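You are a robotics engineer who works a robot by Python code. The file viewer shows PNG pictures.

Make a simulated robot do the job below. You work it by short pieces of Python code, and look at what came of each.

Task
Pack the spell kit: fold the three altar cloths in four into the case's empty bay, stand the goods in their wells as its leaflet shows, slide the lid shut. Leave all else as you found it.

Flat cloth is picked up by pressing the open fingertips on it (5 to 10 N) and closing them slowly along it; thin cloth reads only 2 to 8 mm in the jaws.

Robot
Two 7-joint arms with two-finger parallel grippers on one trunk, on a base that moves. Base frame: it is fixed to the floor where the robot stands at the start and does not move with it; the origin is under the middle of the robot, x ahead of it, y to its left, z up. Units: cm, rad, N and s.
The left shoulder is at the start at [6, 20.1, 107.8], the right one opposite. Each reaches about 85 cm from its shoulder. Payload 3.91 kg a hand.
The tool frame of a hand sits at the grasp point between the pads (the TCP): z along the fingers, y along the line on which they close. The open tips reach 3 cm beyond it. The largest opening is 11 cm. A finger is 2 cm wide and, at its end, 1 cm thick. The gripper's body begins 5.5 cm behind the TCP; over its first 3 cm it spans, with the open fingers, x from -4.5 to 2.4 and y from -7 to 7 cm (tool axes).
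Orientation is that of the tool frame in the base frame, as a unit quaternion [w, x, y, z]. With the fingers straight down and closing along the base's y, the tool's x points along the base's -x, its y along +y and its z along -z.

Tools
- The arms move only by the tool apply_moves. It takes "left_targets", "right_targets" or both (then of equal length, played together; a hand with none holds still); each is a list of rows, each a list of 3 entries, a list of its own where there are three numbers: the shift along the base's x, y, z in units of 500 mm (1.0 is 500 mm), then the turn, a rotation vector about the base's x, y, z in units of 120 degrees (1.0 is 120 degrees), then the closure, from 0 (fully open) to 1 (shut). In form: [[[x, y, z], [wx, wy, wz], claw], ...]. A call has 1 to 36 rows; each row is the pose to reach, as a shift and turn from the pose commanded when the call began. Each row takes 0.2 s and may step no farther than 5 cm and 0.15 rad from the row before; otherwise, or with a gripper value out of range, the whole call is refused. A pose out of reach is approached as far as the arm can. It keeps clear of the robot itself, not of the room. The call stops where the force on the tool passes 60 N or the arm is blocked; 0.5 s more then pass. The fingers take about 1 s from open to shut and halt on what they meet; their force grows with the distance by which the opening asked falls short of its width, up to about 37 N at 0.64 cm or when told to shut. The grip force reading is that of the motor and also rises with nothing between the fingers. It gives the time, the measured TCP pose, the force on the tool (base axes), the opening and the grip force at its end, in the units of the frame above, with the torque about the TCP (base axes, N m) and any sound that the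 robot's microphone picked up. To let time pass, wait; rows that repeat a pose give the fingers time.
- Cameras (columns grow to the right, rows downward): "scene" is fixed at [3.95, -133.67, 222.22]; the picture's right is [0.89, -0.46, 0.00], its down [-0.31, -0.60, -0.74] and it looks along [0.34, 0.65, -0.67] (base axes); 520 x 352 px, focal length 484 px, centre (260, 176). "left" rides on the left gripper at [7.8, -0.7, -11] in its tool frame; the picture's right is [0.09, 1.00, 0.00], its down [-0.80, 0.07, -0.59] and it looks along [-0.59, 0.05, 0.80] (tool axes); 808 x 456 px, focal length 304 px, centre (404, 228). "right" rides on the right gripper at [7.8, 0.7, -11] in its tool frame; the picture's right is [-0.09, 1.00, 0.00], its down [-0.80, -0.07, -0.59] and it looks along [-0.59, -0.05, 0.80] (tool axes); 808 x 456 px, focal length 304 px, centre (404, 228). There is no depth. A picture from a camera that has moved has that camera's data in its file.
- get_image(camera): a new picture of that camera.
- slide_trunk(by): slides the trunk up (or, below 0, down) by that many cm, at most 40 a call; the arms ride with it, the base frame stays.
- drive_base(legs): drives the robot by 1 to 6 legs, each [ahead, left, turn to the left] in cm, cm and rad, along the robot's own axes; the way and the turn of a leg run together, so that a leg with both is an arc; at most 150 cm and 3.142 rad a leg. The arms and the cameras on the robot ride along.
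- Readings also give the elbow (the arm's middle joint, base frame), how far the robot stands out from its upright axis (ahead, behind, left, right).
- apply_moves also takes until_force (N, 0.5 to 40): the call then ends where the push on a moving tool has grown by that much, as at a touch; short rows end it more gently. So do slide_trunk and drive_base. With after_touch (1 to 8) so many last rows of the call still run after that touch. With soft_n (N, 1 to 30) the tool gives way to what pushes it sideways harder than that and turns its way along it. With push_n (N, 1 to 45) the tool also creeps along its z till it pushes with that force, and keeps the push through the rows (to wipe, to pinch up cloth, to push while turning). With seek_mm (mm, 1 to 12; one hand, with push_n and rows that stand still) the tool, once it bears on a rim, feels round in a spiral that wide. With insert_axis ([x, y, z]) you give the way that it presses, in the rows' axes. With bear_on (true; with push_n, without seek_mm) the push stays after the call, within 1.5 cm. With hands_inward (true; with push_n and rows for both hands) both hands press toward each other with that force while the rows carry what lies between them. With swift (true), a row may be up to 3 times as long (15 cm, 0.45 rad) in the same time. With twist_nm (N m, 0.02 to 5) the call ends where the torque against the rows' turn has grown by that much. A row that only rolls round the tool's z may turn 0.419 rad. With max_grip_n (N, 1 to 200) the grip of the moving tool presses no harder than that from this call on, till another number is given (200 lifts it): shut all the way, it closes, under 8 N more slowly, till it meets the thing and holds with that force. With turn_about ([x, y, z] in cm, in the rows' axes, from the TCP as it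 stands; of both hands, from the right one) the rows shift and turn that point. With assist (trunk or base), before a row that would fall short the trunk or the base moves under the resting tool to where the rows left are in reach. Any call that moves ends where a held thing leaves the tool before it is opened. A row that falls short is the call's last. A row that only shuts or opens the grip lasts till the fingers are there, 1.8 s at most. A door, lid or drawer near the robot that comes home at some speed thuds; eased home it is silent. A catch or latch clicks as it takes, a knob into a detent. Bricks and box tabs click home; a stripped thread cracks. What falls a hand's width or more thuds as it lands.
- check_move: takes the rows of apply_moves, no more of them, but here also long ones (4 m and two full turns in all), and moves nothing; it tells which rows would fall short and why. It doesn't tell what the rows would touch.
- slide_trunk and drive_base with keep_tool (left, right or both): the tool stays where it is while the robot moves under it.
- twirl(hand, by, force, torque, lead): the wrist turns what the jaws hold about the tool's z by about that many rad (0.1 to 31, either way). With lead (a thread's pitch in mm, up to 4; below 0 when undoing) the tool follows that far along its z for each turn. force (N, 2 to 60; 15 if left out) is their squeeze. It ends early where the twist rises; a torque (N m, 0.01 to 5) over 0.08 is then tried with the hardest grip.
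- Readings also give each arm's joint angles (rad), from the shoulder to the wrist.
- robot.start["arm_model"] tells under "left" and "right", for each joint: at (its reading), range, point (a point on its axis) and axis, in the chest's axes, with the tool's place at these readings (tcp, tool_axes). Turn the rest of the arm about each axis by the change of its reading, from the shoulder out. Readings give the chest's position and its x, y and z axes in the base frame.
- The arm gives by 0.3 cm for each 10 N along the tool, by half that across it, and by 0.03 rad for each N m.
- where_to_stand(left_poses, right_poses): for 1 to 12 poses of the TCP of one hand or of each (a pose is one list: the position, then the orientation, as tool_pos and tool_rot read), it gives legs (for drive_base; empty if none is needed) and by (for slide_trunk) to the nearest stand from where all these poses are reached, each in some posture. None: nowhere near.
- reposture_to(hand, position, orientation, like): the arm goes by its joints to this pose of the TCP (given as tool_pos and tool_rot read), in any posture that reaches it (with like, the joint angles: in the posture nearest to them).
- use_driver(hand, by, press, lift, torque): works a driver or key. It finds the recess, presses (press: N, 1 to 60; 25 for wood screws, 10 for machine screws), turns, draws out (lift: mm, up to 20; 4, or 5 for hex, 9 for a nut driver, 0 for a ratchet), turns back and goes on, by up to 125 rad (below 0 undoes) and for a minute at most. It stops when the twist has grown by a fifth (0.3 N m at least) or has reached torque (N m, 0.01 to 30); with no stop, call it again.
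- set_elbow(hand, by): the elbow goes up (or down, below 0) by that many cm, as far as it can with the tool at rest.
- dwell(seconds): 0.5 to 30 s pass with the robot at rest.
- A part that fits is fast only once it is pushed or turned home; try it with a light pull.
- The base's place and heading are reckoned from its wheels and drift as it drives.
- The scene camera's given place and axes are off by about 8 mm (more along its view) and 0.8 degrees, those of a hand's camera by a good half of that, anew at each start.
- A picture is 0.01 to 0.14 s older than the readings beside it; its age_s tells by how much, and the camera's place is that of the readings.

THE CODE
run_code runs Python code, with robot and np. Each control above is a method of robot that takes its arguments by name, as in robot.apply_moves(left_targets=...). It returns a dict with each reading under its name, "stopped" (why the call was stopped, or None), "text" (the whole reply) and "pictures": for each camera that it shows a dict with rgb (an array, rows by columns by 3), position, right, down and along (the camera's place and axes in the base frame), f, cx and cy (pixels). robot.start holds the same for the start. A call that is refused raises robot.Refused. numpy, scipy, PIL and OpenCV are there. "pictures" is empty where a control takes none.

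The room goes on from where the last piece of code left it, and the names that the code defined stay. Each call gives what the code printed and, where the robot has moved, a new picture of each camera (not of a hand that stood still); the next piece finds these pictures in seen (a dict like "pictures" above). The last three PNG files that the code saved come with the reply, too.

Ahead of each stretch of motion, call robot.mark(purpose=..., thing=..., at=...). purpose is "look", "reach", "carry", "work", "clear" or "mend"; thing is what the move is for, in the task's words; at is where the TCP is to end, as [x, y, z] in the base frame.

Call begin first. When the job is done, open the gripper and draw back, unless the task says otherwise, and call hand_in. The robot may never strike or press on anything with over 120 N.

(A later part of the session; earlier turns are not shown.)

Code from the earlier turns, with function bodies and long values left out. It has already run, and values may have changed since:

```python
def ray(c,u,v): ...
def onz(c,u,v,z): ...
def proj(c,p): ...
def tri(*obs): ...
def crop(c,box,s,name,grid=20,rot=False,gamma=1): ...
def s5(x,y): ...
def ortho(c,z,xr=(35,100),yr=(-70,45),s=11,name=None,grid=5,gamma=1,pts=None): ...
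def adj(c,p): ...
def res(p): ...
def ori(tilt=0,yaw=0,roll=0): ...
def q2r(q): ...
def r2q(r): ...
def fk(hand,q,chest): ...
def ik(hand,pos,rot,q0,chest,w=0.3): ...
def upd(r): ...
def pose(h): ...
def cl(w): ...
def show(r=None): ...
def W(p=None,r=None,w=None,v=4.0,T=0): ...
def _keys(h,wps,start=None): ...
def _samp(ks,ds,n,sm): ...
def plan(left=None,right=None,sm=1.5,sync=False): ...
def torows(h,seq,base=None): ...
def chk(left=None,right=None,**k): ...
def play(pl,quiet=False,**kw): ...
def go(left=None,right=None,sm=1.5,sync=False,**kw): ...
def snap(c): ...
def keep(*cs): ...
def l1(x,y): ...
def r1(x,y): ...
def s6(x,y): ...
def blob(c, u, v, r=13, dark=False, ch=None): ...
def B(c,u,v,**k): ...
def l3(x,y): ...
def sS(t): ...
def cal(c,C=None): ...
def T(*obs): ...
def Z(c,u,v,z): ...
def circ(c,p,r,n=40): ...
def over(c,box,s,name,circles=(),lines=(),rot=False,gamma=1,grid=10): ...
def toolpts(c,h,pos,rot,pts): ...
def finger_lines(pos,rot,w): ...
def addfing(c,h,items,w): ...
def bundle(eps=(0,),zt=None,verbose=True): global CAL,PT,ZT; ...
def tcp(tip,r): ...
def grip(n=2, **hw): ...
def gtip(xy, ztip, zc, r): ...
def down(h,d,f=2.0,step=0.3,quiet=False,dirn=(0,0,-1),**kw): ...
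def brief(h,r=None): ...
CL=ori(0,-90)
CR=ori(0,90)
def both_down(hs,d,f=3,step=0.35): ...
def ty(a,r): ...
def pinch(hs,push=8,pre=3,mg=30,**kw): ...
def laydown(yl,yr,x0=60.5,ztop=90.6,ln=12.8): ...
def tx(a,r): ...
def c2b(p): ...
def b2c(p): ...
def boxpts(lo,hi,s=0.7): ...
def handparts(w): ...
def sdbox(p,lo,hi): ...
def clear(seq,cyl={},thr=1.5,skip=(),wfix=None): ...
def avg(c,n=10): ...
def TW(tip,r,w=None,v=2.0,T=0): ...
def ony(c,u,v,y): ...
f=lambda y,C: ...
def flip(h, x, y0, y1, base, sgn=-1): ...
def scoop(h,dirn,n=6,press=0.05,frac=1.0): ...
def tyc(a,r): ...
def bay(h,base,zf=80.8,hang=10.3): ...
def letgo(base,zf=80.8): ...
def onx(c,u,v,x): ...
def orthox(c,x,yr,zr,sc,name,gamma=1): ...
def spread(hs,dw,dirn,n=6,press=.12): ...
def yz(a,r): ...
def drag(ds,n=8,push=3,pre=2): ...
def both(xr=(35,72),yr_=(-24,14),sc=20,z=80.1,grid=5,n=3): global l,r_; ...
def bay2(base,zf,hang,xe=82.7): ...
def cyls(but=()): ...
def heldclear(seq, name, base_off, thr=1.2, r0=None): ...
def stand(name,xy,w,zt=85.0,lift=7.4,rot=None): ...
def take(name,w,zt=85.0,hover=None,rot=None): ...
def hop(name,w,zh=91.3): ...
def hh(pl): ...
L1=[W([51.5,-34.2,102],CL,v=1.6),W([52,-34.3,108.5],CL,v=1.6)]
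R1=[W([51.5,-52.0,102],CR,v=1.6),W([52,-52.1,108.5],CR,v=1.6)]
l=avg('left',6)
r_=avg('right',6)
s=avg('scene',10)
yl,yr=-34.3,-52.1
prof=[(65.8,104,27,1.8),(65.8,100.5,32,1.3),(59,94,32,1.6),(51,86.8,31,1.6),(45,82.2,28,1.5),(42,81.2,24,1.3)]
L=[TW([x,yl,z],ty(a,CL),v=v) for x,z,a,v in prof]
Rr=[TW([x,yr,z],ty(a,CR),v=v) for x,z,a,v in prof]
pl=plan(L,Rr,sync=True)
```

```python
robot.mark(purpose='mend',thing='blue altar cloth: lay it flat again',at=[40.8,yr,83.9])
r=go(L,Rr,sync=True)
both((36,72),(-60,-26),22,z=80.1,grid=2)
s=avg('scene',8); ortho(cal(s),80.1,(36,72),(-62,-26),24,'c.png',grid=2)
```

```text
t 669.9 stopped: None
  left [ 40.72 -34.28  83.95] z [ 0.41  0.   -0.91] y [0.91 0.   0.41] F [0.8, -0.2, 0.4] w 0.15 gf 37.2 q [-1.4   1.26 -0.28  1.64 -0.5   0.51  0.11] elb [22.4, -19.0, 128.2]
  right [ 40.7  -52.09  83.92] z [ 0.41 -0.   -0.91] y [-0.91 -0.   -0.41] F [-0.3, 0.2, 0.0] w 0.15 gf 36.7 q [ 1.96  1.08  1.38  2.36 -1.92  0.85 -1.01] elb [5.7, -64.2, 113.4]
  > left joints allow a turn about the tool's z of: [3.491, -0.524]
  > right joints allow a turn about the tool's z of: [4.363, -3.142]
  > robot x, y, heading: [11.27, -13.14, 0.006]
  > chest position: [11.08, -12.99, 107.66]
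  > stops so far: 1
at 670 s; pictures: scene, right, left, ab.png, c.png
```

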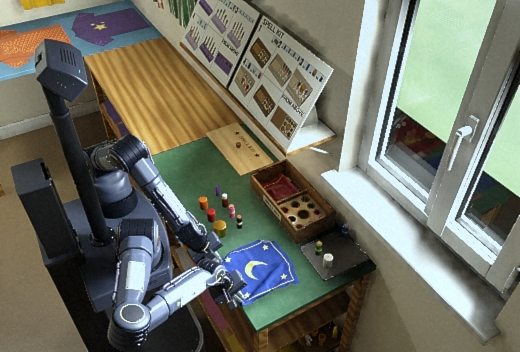

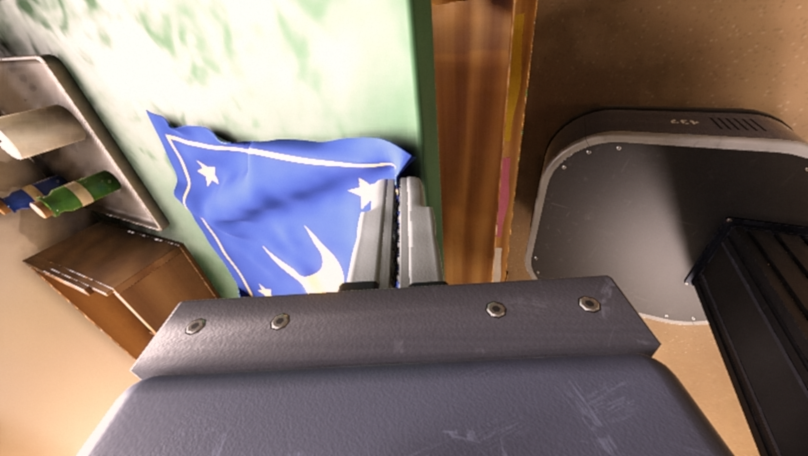

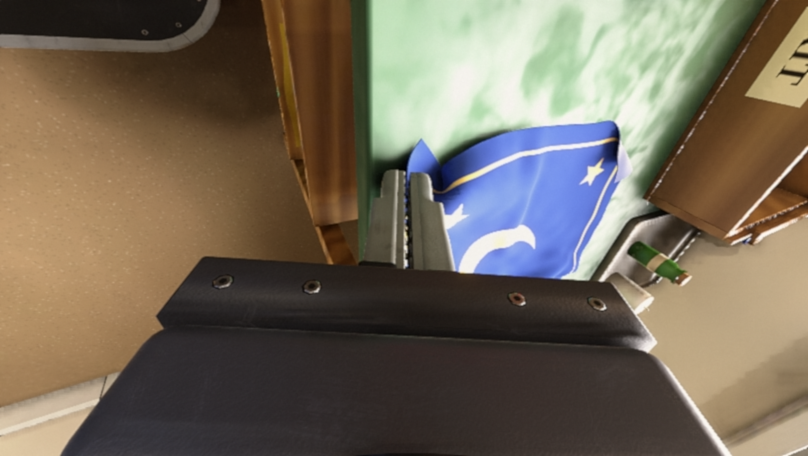

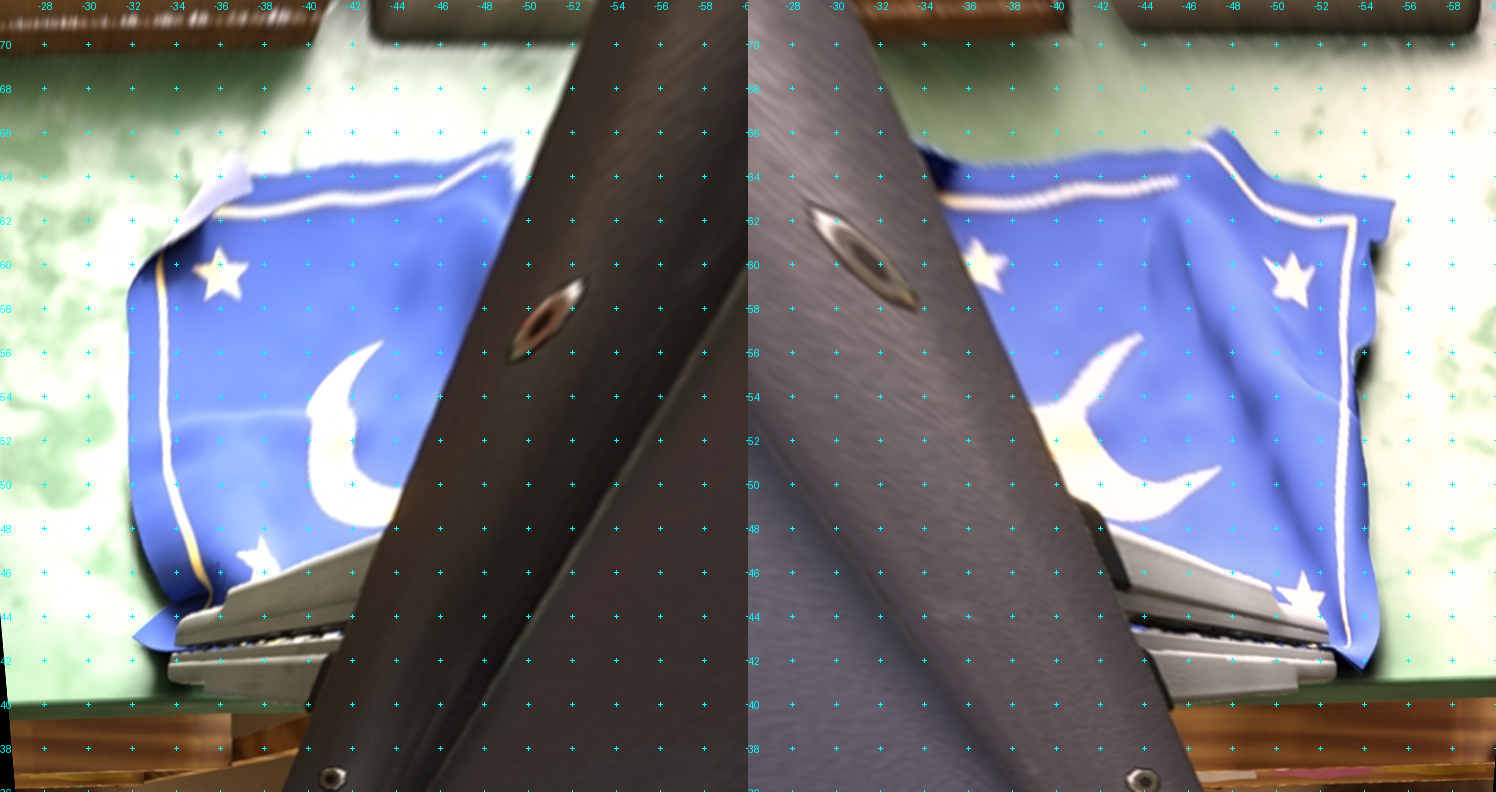

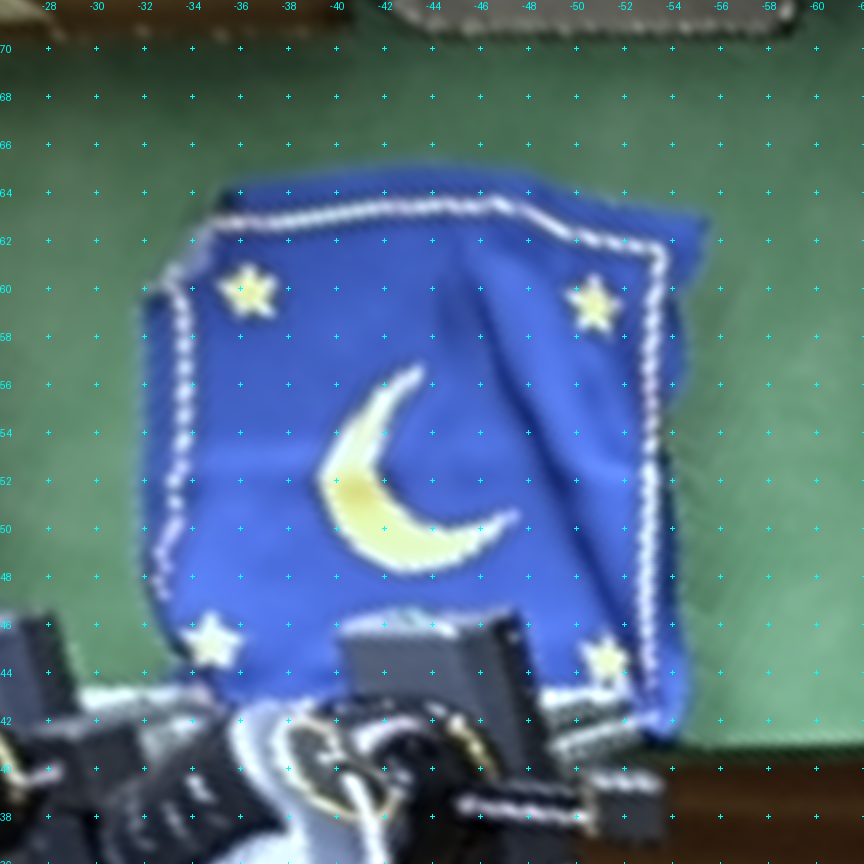

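```python
robot.mark(purpose='mend',thing='blue altar cloth: let go of the corners',at=[50,yr,90])
L=[TW([42,yl,80.75],ty(16,CL),v=1),TW([41.4,yl,80.9],ty(14,CL),2.6,T=3),TW([40.8,yl,85],ty(10,CL),v=1.5),W([50,-35.5,91],CL,3,v=2.5)]
Rr=[TW([42,yr,80.75],ty(16,CR),v=1),TW([41.4,yr,80.9],ty(14,CR),2.6,T=3),TW([40.8,yr,85],ty(10,CR),v=1.5),W([50,-51.5,91],CR,3,v=2.5)]
r=go(L,Rr,sync=True,sm=1.2,max_grip_n=200)
both((36,72),(-60,-26),22,z=80.1,grid=2)
s=avg('scene',8); crop(s,(205,215,315,315),9,'s.png',gamma=.7,grid=20)
```

```text
t 673.1 stopped: None
  left [ 50.01 -35.46  90.98] z [-0.01 -0.   -1.  ] y [ 1.   -0.01 -0.01] F [-0.5, 0.5, 1.4] w 3.07 gf 0.1 q [-0.86  1.21  0.07  1.18 -0.32  1.05 -0.48] elb [37.7, -11.1, 127.1]
  right [ 50.06 -51.46  90.97] z [ 0.  0. -1.] y [-1.  0.  0.] F [0.2, 0.1, 0.0] w 2.79 gf 0.0 q [ 1.36  0.9   1.36  1.9  -1.3   1.34 -1.12] elb [22.5, -64.4, 118.7]
  > left joints allow a turn about the tool's z of: [2.793, -4.189]
  > right joints allow a turn about the tool's z of: [4.363, -1.92]
  > robot x, y, heading: [11.27, -13.14, 0.006]
  > chest position: [11.2, -12.98, 107.71]
  > stops so far: 1
at 673 s; pictures: scene, right, left, ab.png, s.png
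```

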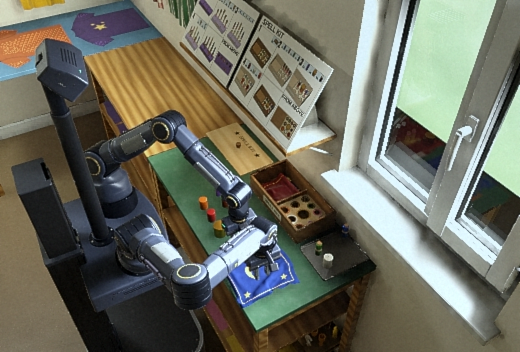

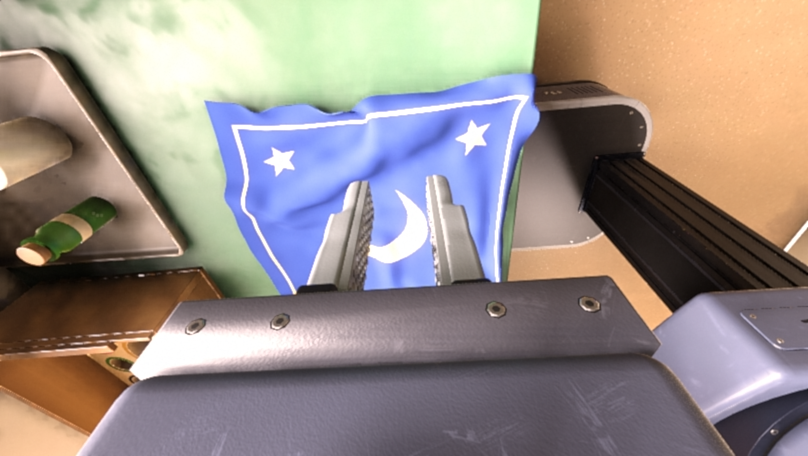

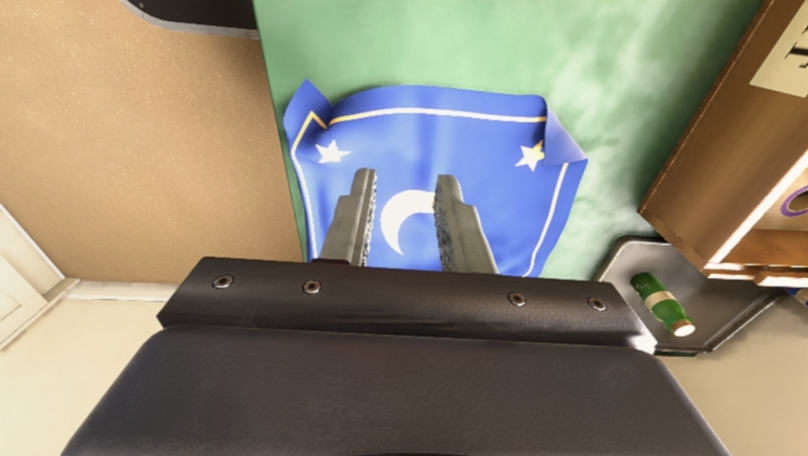

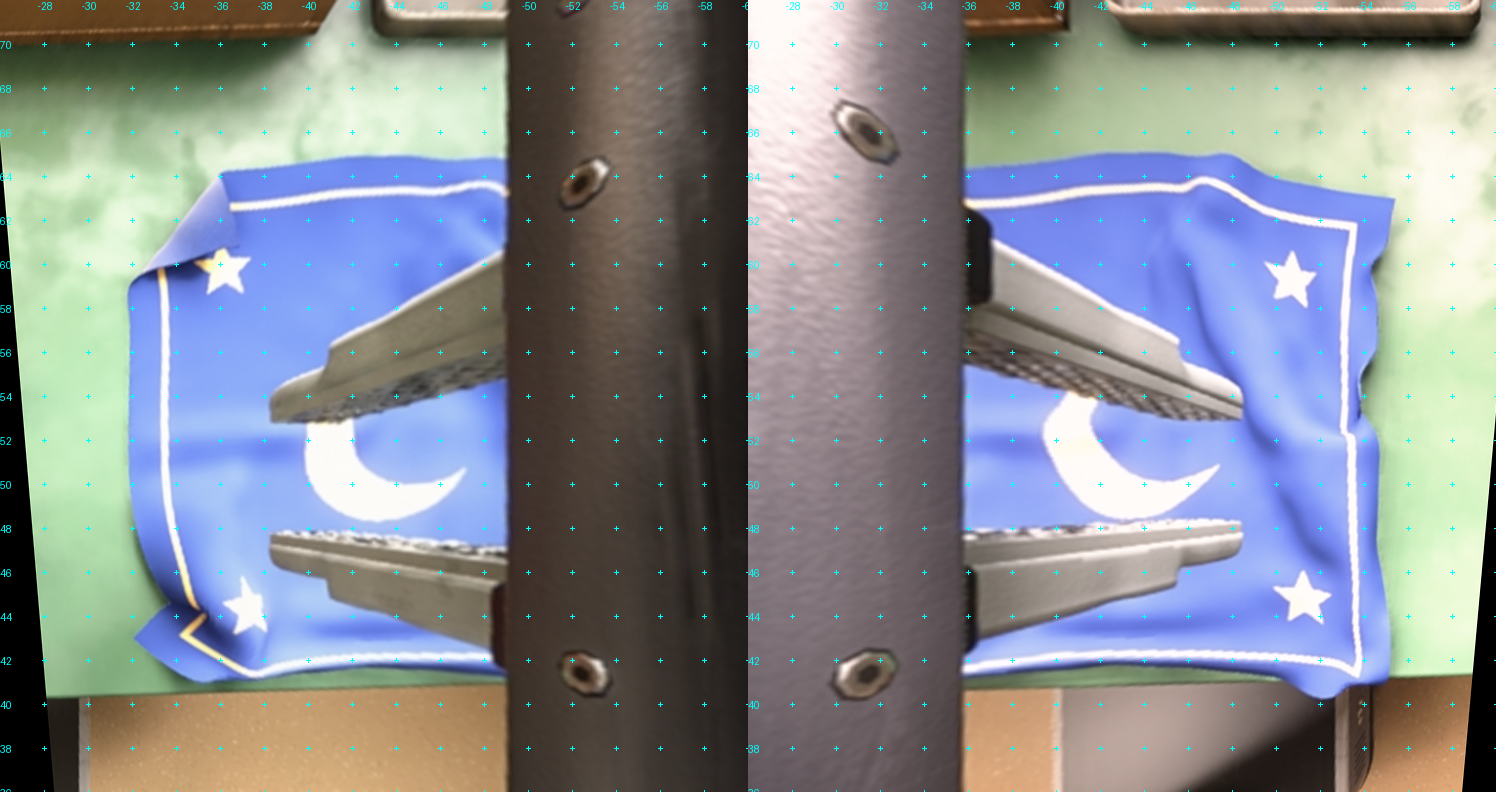

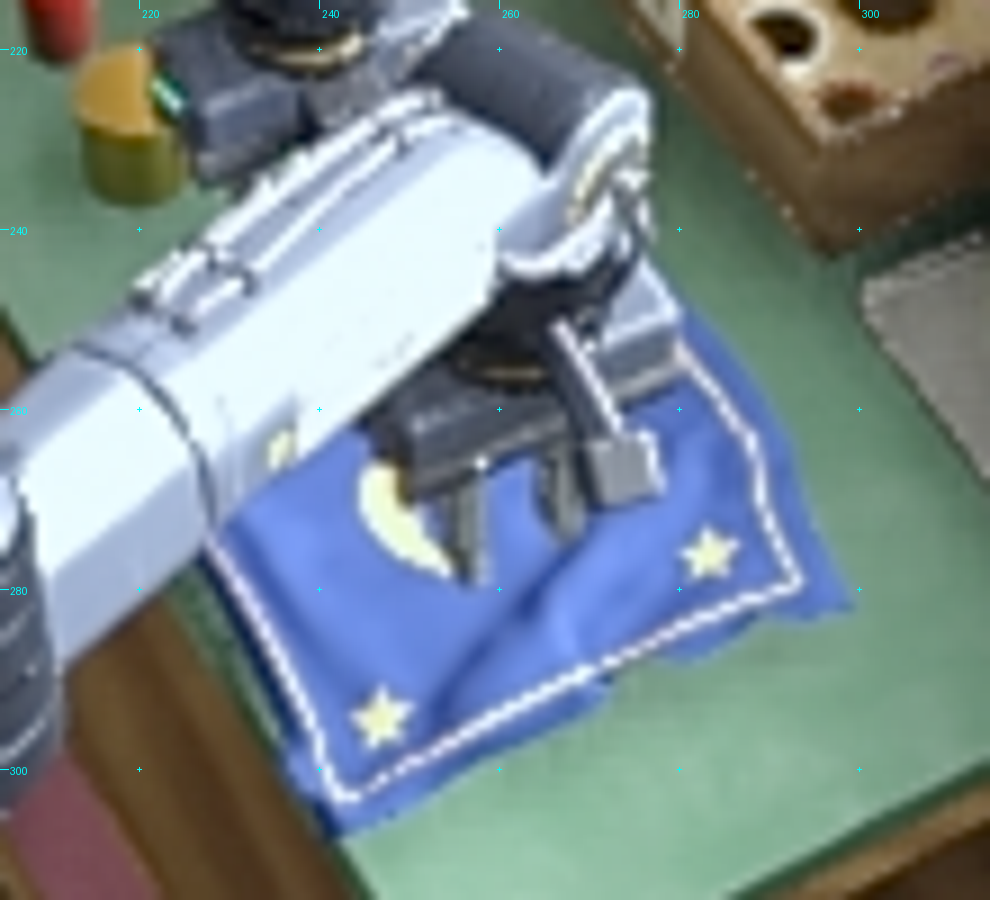

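```python
rl=ty(-2,CL); dd=np.array([.68,.73,0])
L1=[W([42,-33.5,88],rl,3.0,v=2.5),W([40.7,-32.9,86],rl,v=1.5),W([40.7,-32.9,83.8],rl,v=1)]
R1=[W([55,-48,91],CR,0.0,T=3),W([57.2,-40,90],CR,T=4),W([57.3,-38.6,86.5],CR,v=1.5),W([57.3,-38.6,83.75],CR,v=1)]
chk(left=L1,right=R1+[W([63,-32.6,83.5],CR),W([65.5,-32.4,83.1],CR)]); pl=plan(L1,R1+[W([63,-32.6,83.5],CR),W([65.5,-32.4,83.1],CR)])
print(hh(pl),clear(pl['left'],cyls(),thr=3,skip=('table',)),clear(pl['right'],cyls(),thr=3,skip=('table',)))
```

```text
17 rows: every row is in reach
0.21 {} {('body', 'front'): (1.35, 16), ('fing', 'front'): (2.87, 16)}
at 673 s; pictures: scene
```

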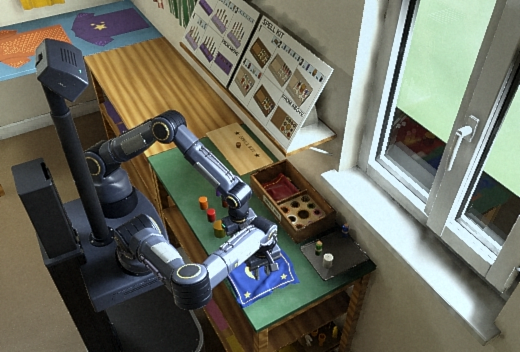

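```python
L1=[W([41.5,-33.3,88],rl,3.0,v=2.8),W([40.7,-32.9,86],rl,v=1.5),W([40.7,-32.9,83.8],rl,v=1)]
R1=[W([57,-50,91],CR,0.0,T=4),W([57.4,-40,90],CR,T=4),W([57.4,-38.6,86.5],CR,v=1.5),W([57.4,-38.6,83.8],CR,v=1)]
pl=plan(L1+[W(T=6)],R1); print(hh(pl))
assert hh(pl)>1.8
robot.mark(purpose='mend',thing='blue altar cloth: turn the curled corner out',at=[63,-32.6,83.5])
r=play(pl,quiet=True,max_grip_n=15); print(r['stopped'])
r=down('left',1.0,f=3,step=.2,quiet=True); brief('left'); brief('right')
both((38,70),(-46,-26),28,z=80.1,grid=2,n=2)
```

```text
2.22
None
left t 678.0 [ 40.71 -32.99  83.2 ] F [0.2, 0.0, 0.4] w 3.07 gf 0.2 | stopped in row 5 (left hand): the force on the tool changed by as much as was asked; the commanded pose now lies on the row's line, as far along as the tool got
right t 678.0 [ 57.43 -38.59  83.81] F [-0.1, 0.2, -0.1] w 0.0 gf 0.1 | stopped in row 5 (left hand): the force on the tool changed by as much as was asked; the commanded pose now lies on the row's line, as far along as the tool got
at 678 s; pictures: scene, right, left, ab.png
```

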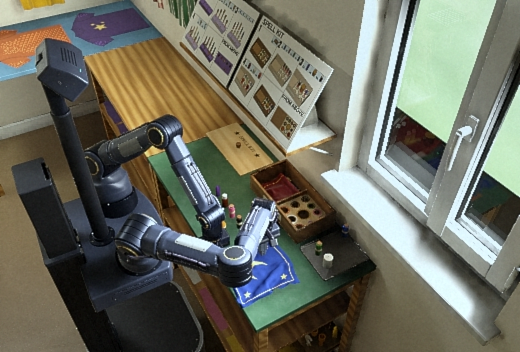

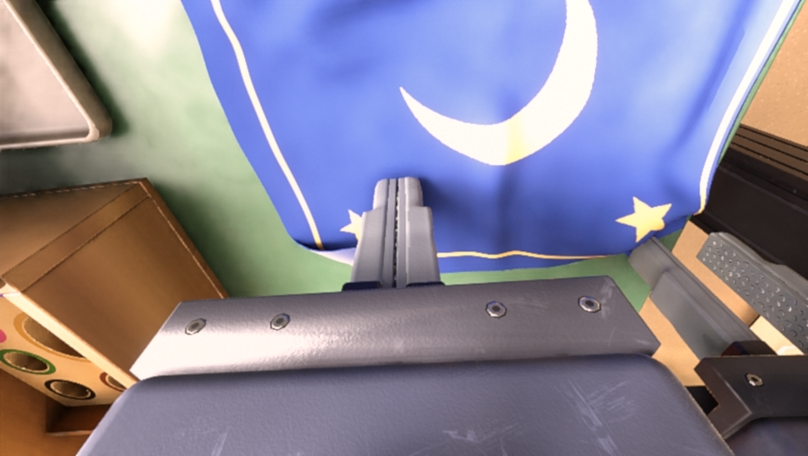

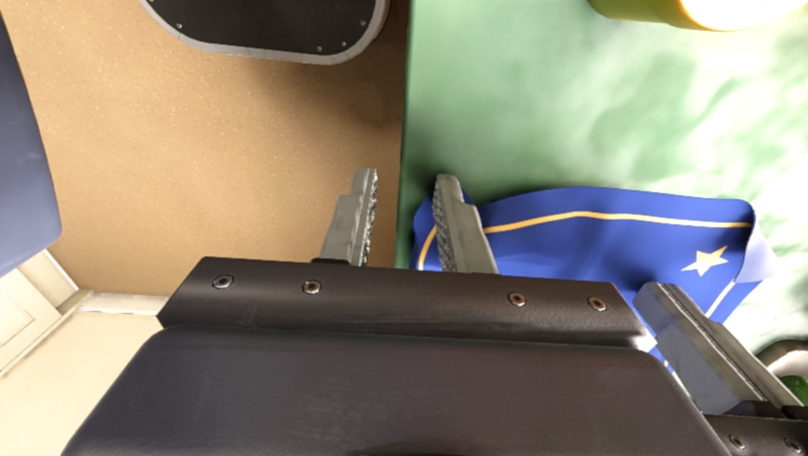

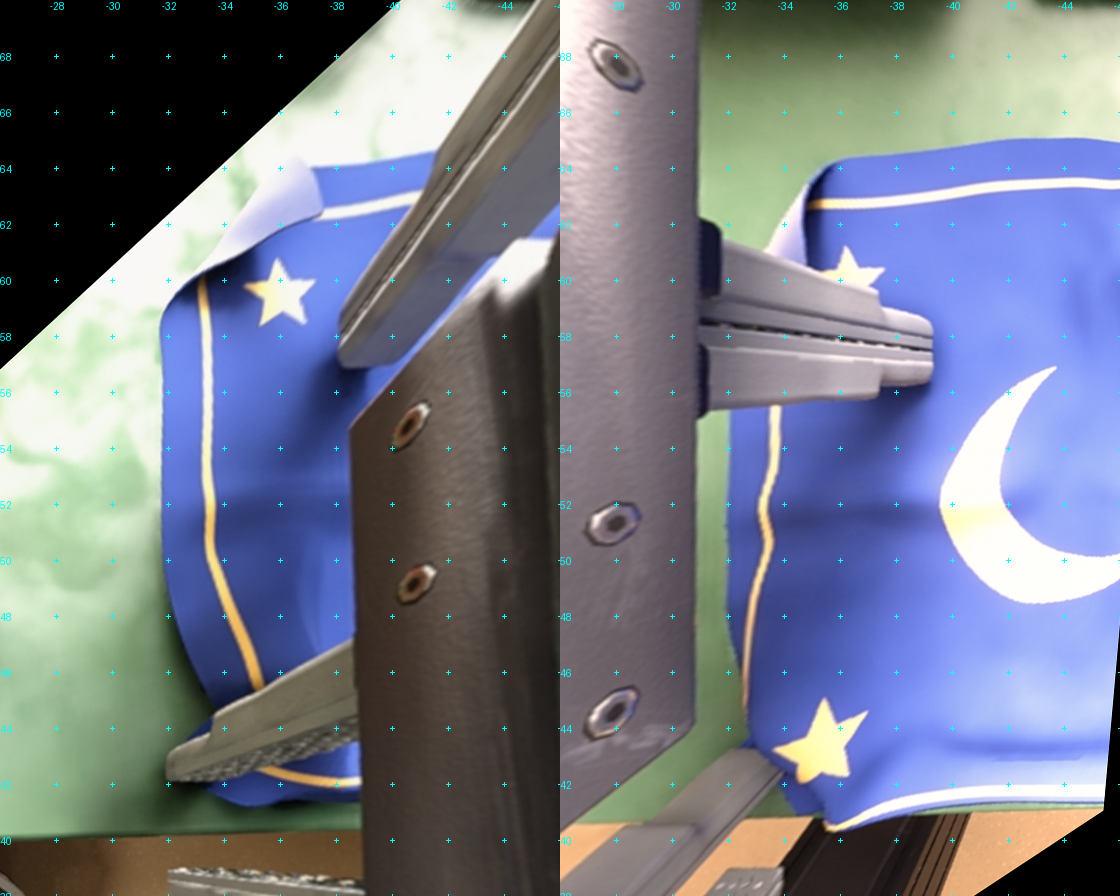

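```python
pL,rL=pose('left')
r=go([W(pL+[0,0,-.08],rL,T=1),W(T=6)],[W([60,-35.7,83.7],CR,v=1),W([62.4,-33.1,83.55],CR,v=.9)],sm=1.0,quiet=True)
r=down('right',.7,f=2,step=.15,quiet=True); brief('left'); brief('right')
both((38,70),(-46,-26),28,z=80.1,grid=2,n=2)
```

```text
left t 682.5 [ 40.67 -32.99  83.2 ] F [0.1, 0.1, 0.0] w 3.07 gf 0.1 | stopped in row 5 (right hand): the force on the tool changed by as much as was asked; the commanded pose now lies on the row's line, as far along as the tool got
right t 682.5 [ 62.34 -33.11  83.16] F [0.0, -0.1, 0.4] w 0.0 gf 0.0 | stopped in row 5 (right hand): the force on the tool changed by as much as was asked; the commanded pose now lies on the row's line, as far along as the tool got
at 683 s; pictures: scene, right, ab.png
```

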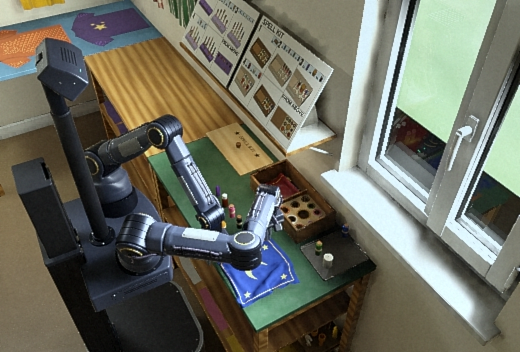

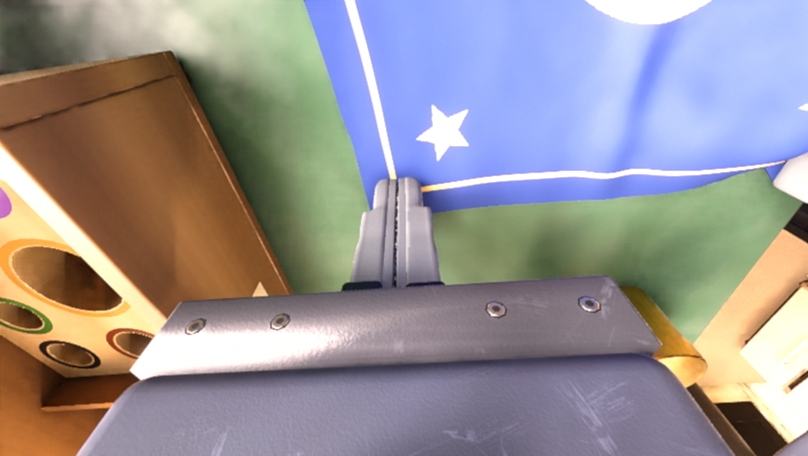

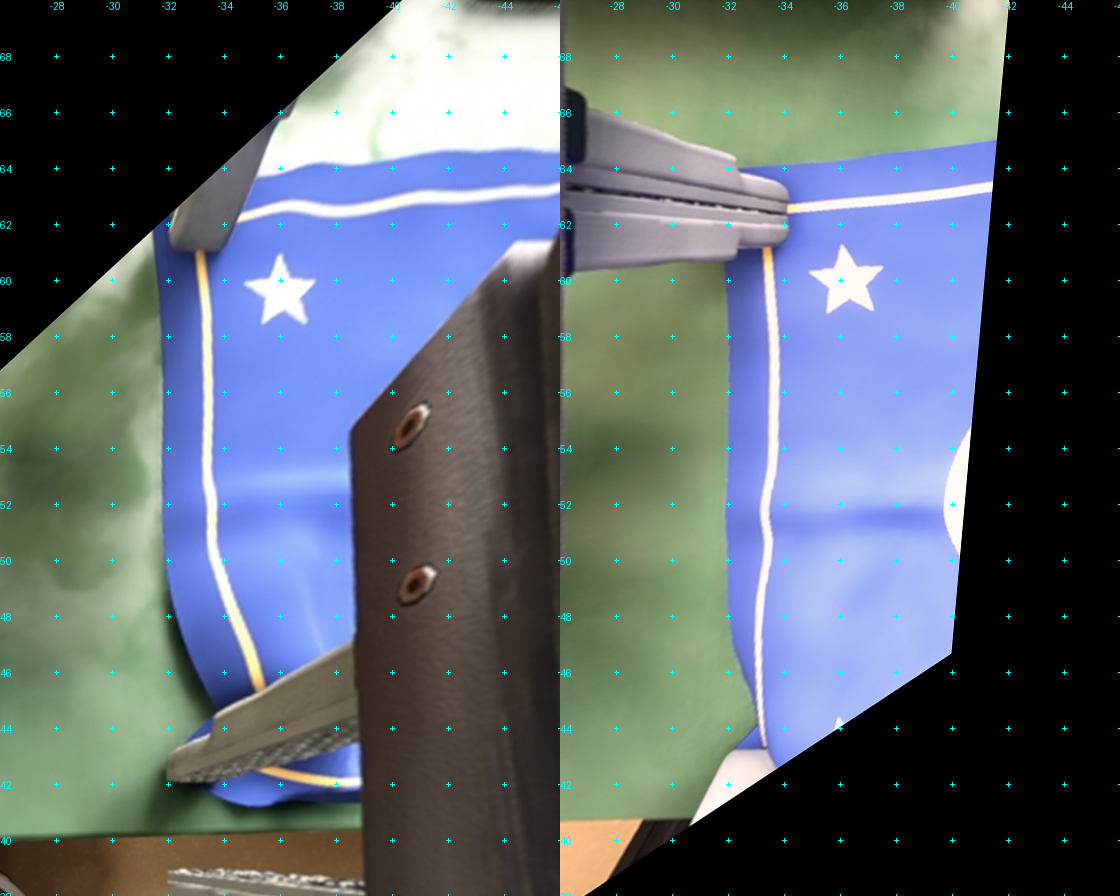

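```python
r=drag({'right':[3.5,.3,0],'left':[0,0,0]},n=7,push=3.5,pre=3); brief('left'); brief('right')
both((38,70),(-46,-26),28,z=80.1,grid=2,n=2)
```

```text
left t 684.9 [ 40.71 -32.97  83.17] F [-0.7, 0.1, 3.6] w 3.07 gf 0.1 | None
right t 684.9 [ 65.74 -32.83  83.14] F [-2.6, -0.3, 3.6] w 0.0 gf 0.6 | None
at 685 s; pictures: scene, right, ab.png
```

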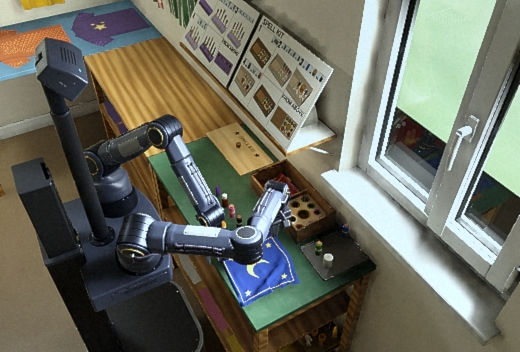

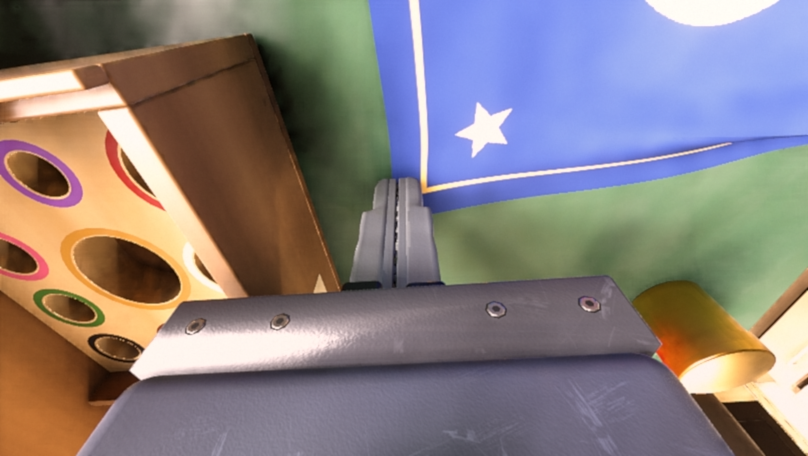

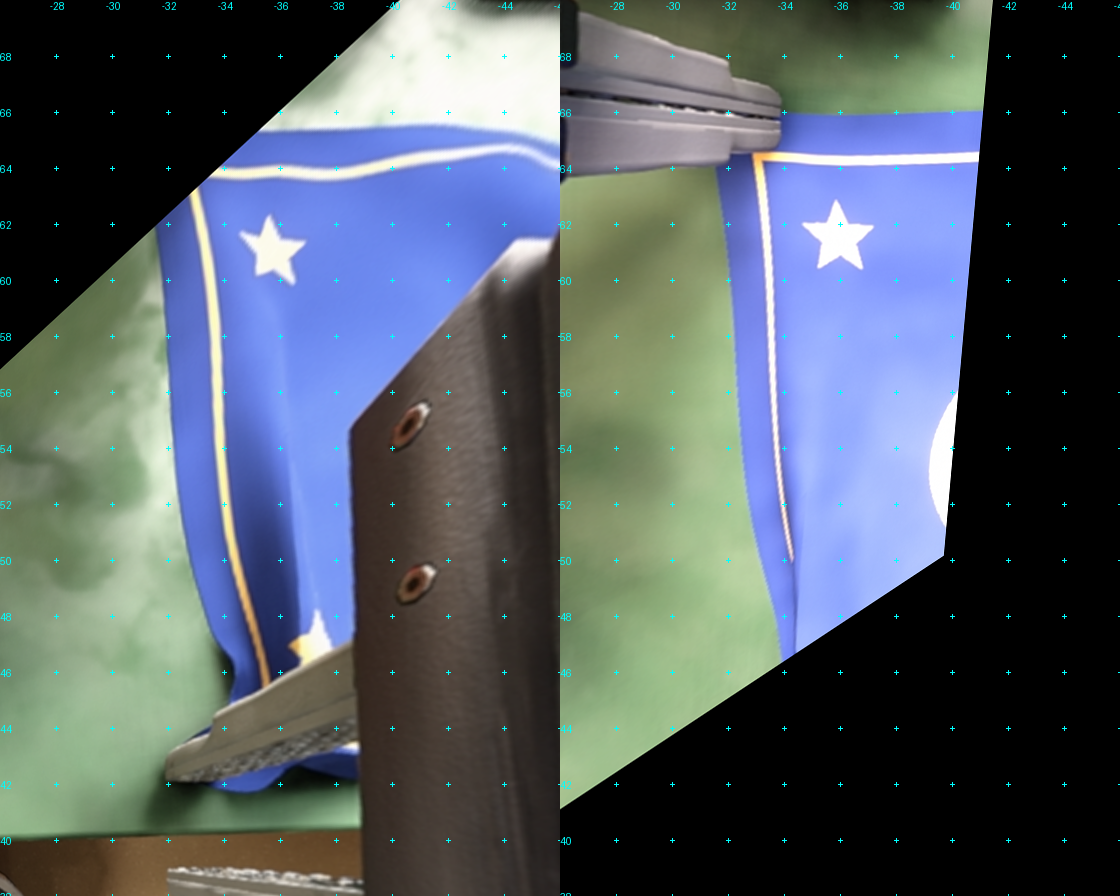

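```python
pL,rL=pose('left'); pR,rR=pose('right')
L1=[W(pL+[0,0,4],rL,v=1.4),W([42,-33.5,89],CL,4.2,T=6),W([53.3,-35.7,89],CL,4.2,v=2.5)]
R1=[W(pR+[-.3,0,4],rR,v=1.4),W([60,-48,90],CR,4.2,v=3.5),W([53,-51.3,89],CR,4.2,v=2.5),W(T=3)]
pl=plan(L1,R1); print(hh(pl),clear(pl['right'],cyls(),thr=3,skip=('table',))); assert hh(pl)>2
robot.mark(purpose='reach',thing='blue altar cloth: mid-line',at=[53,-51.3,83.1])
r=play(pl,max_grip_n=200)
both((36,72),(-60,-26),22,z=80.1,grid=2)
```

```text
6.18 {('fing', 'front'): (2.67, 0), ('body', 'front'): (1.84, 0)}
t 688.6 stopped: None
  left [ 53.27 -35.66  88.91] z [-0. -0. -1.] y [ 1.  0. -0.] F [0.2, -0.2, 0.2] w 4.28 gf 0.1 q [-0.81  1.3   0.07  1.06 -0.34  1.07 -0.52] elb [39.4, -11.7, 124.5]
  right [ 53.12 -51.33  88.88] z [ 0.01  0.   -1.  ] y [-1.   -0.01 -0.01] F [0.0, 0.1, 0.1] w 4.09 gf 0.0 q [ 1.25  0.96  1.26  1.81 -1.34  1.31 -1.13] elb [25.6, -64.2, 117.3]
  > left joints allow a turn about the tool's z of: [2.793, -4.014]
  > right joints allow a turn about the tool's z of: [5.76, -1.92]
  > robot x, y, heading: [11.27, -13.14, 0.006]
  > chest position: [11.22, -12.98, 107.95]
  > stops so far: 1
at 689 s; pictures: scene, right, left, ab.png
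```

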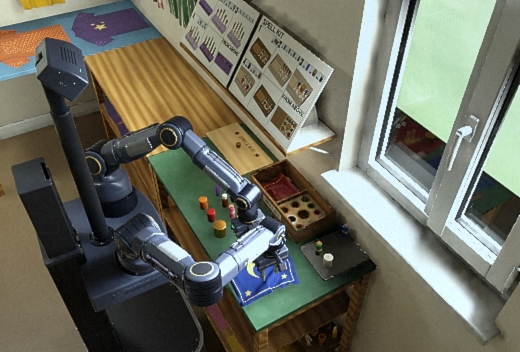

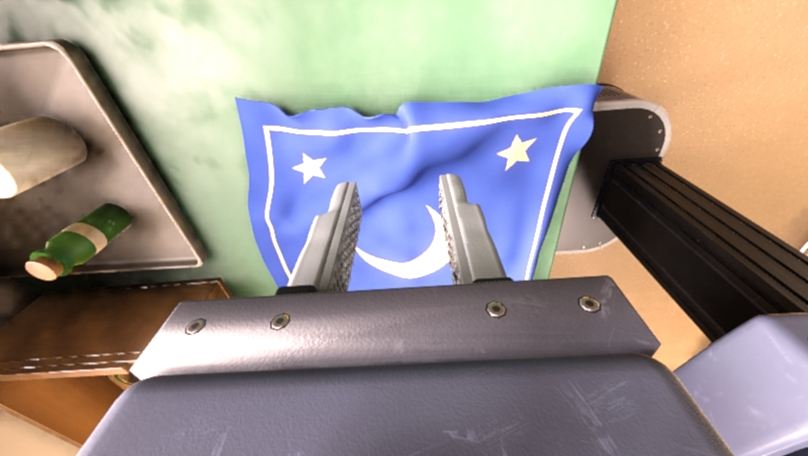

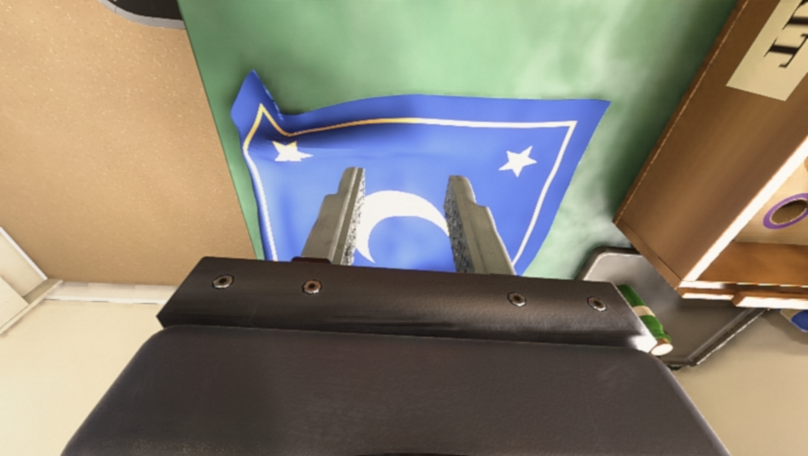

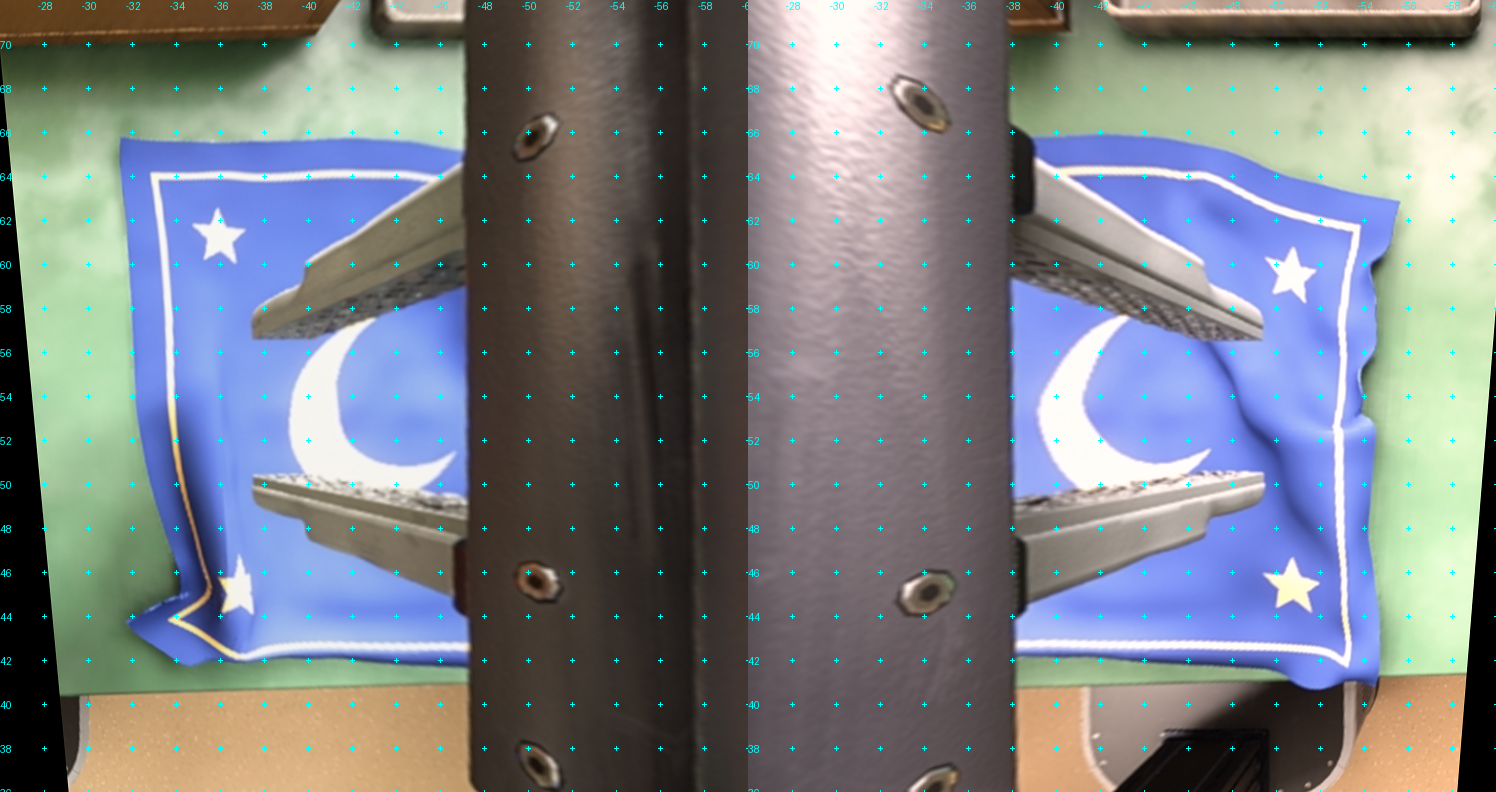

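```python
r=go([W([53.3,-36.2,84.4],CL,v=1.4)],[W([52.5,-50.7,84.4],CR,v=1.4)],sync=True,quiet=True)
r=both_down(('left','right'),1.8); brief('left');brief('right')
robot.mark(purpose='work',thing='blue altar cloth: pinch up the mid-line',at=[52.5,-50.7,83.1])
r=pinch(('left','right'),push=8)
```

```text
left t 691.9 [ 53.28 -36.28  83.1 ] F [0.3, 0.1, 0.0] w 3.97 gf 0.1 | stopped in row 6 (right hand): the force on the tool changed by as much as was asked; the commanded pose now lies on the row's line, as far along as the tool got
right t 691.9 [ 52.48 -50.74  83.13] F [-0.1, 0.1, 0.8] w 4.09 gf 0.1 | stopped in row 6 (right hand): the force on the tool changed by as much as was asked; the commanded pose now lies on the row's line, as far along as the tool got
t 694.4 stopped: None
  left [ 53.41 -36.3   83.08] z [ 0.  0. -1.] y [1. 0. 0.] F [0.3, -0.7, 7.1] w 0.19 gf 36.9 q [-0.8   1.42  0.05  1.02 -0.35  0.98 -0.52] elb [40.2, -13.5, 120.8]
  right [ 52.49 -50.7   83.12] z [ 0. -0. -1.] y [-1.  0. -0.] F [0.3, -0.2, 8.3] w 0.19 gf 36.6 q [ 1.24  1.05  1.15  1.83 -1.46  1.23 -1.07] elb [26.6, -64.7, 114.2]
  > left joints allow a turn about the tool's z of: [2.793, -4.014]
  > right joints allow a turn about the tool's z of: [4.189, -1.92]
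  > robot x, y, heading: [11.28, -13.14, 0.006]
  > chest position: [11.16, -12.93, 107.85]
  > stops so far: 1
at 694 s; pictures: scene, right, left
```

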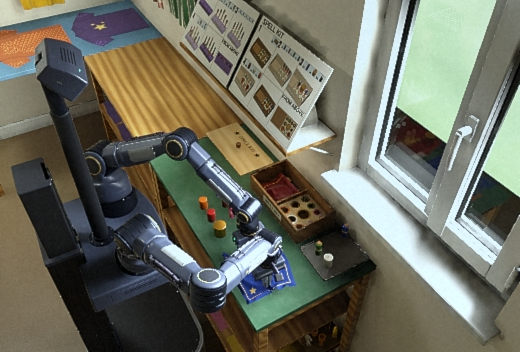

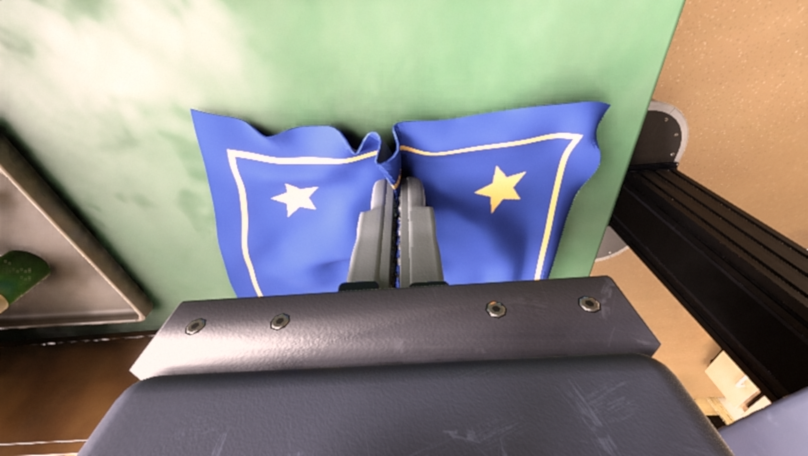

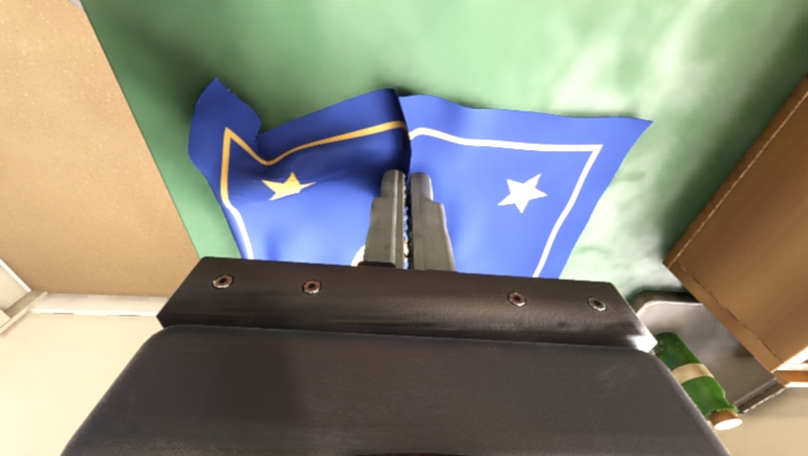

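```python
yl,yr=-36.1,-51.4
robot.mark(purpose='work',thing='blue altar cloth: first fold',at=[60,yr,95.6])
L=[W([53.4,-36.3,86],CL,v=1.3),W([55,yl,92],CL,v=1.8),W([60,yl,95.6],CL,v=1.8)]
Rr=[W([52.6,-50.8,86],CR,v=1.3),W([54.8,-51.2,92],CR,v=1.8),W([60,yr,95.6],CR,v=1.8)]
r=go(L,Rr,sync=True)
l=avg('left',3); r_=avg('right',3)
crop(l,(340,40,480,220),4,'l.png',grid=20,gamma=.7); crop(r_,(330,40,470,220),4,'r.png',grid=20,gamma=.7)
```

```text
t 697.1 stopped: None
  left [ 59.93 -36.08  95.21] z [ 0.  0. -1.] y [ 1. -0. -0.] F [0.4, -0.6, -0.1] w 0.19 gf 37.0 q [-0.77  1.37  0.08  0.68 -0.33  1.36 -0.67] elb [40.8, -11.9, 122.2]
  right [ 59.98 -51.41  95.35] z [-0.01  0.   -1.  ] y [-1.    0.    0.01] F [-0.2, 0.6, -0.3] w 0.19 gf 36.7 q [ 1.04  0.93  1.27  1.51 -1.23  1.48 -1.22] elb [30.7, -61.8, 118.9]
  > left joints allow a turn about the tool's z of: [2.443, -3.84]
  > right joints allow a turn about the tool's z of: [4.538, -1.745]
  > robot x, y, heading: [11.27, -13.14, 0.006]
  > chest position: [11.25, -12.97, 107.91]
  > stops so far: 1
at 697 s; pictures: scene, right, left, l.png, r.png
```

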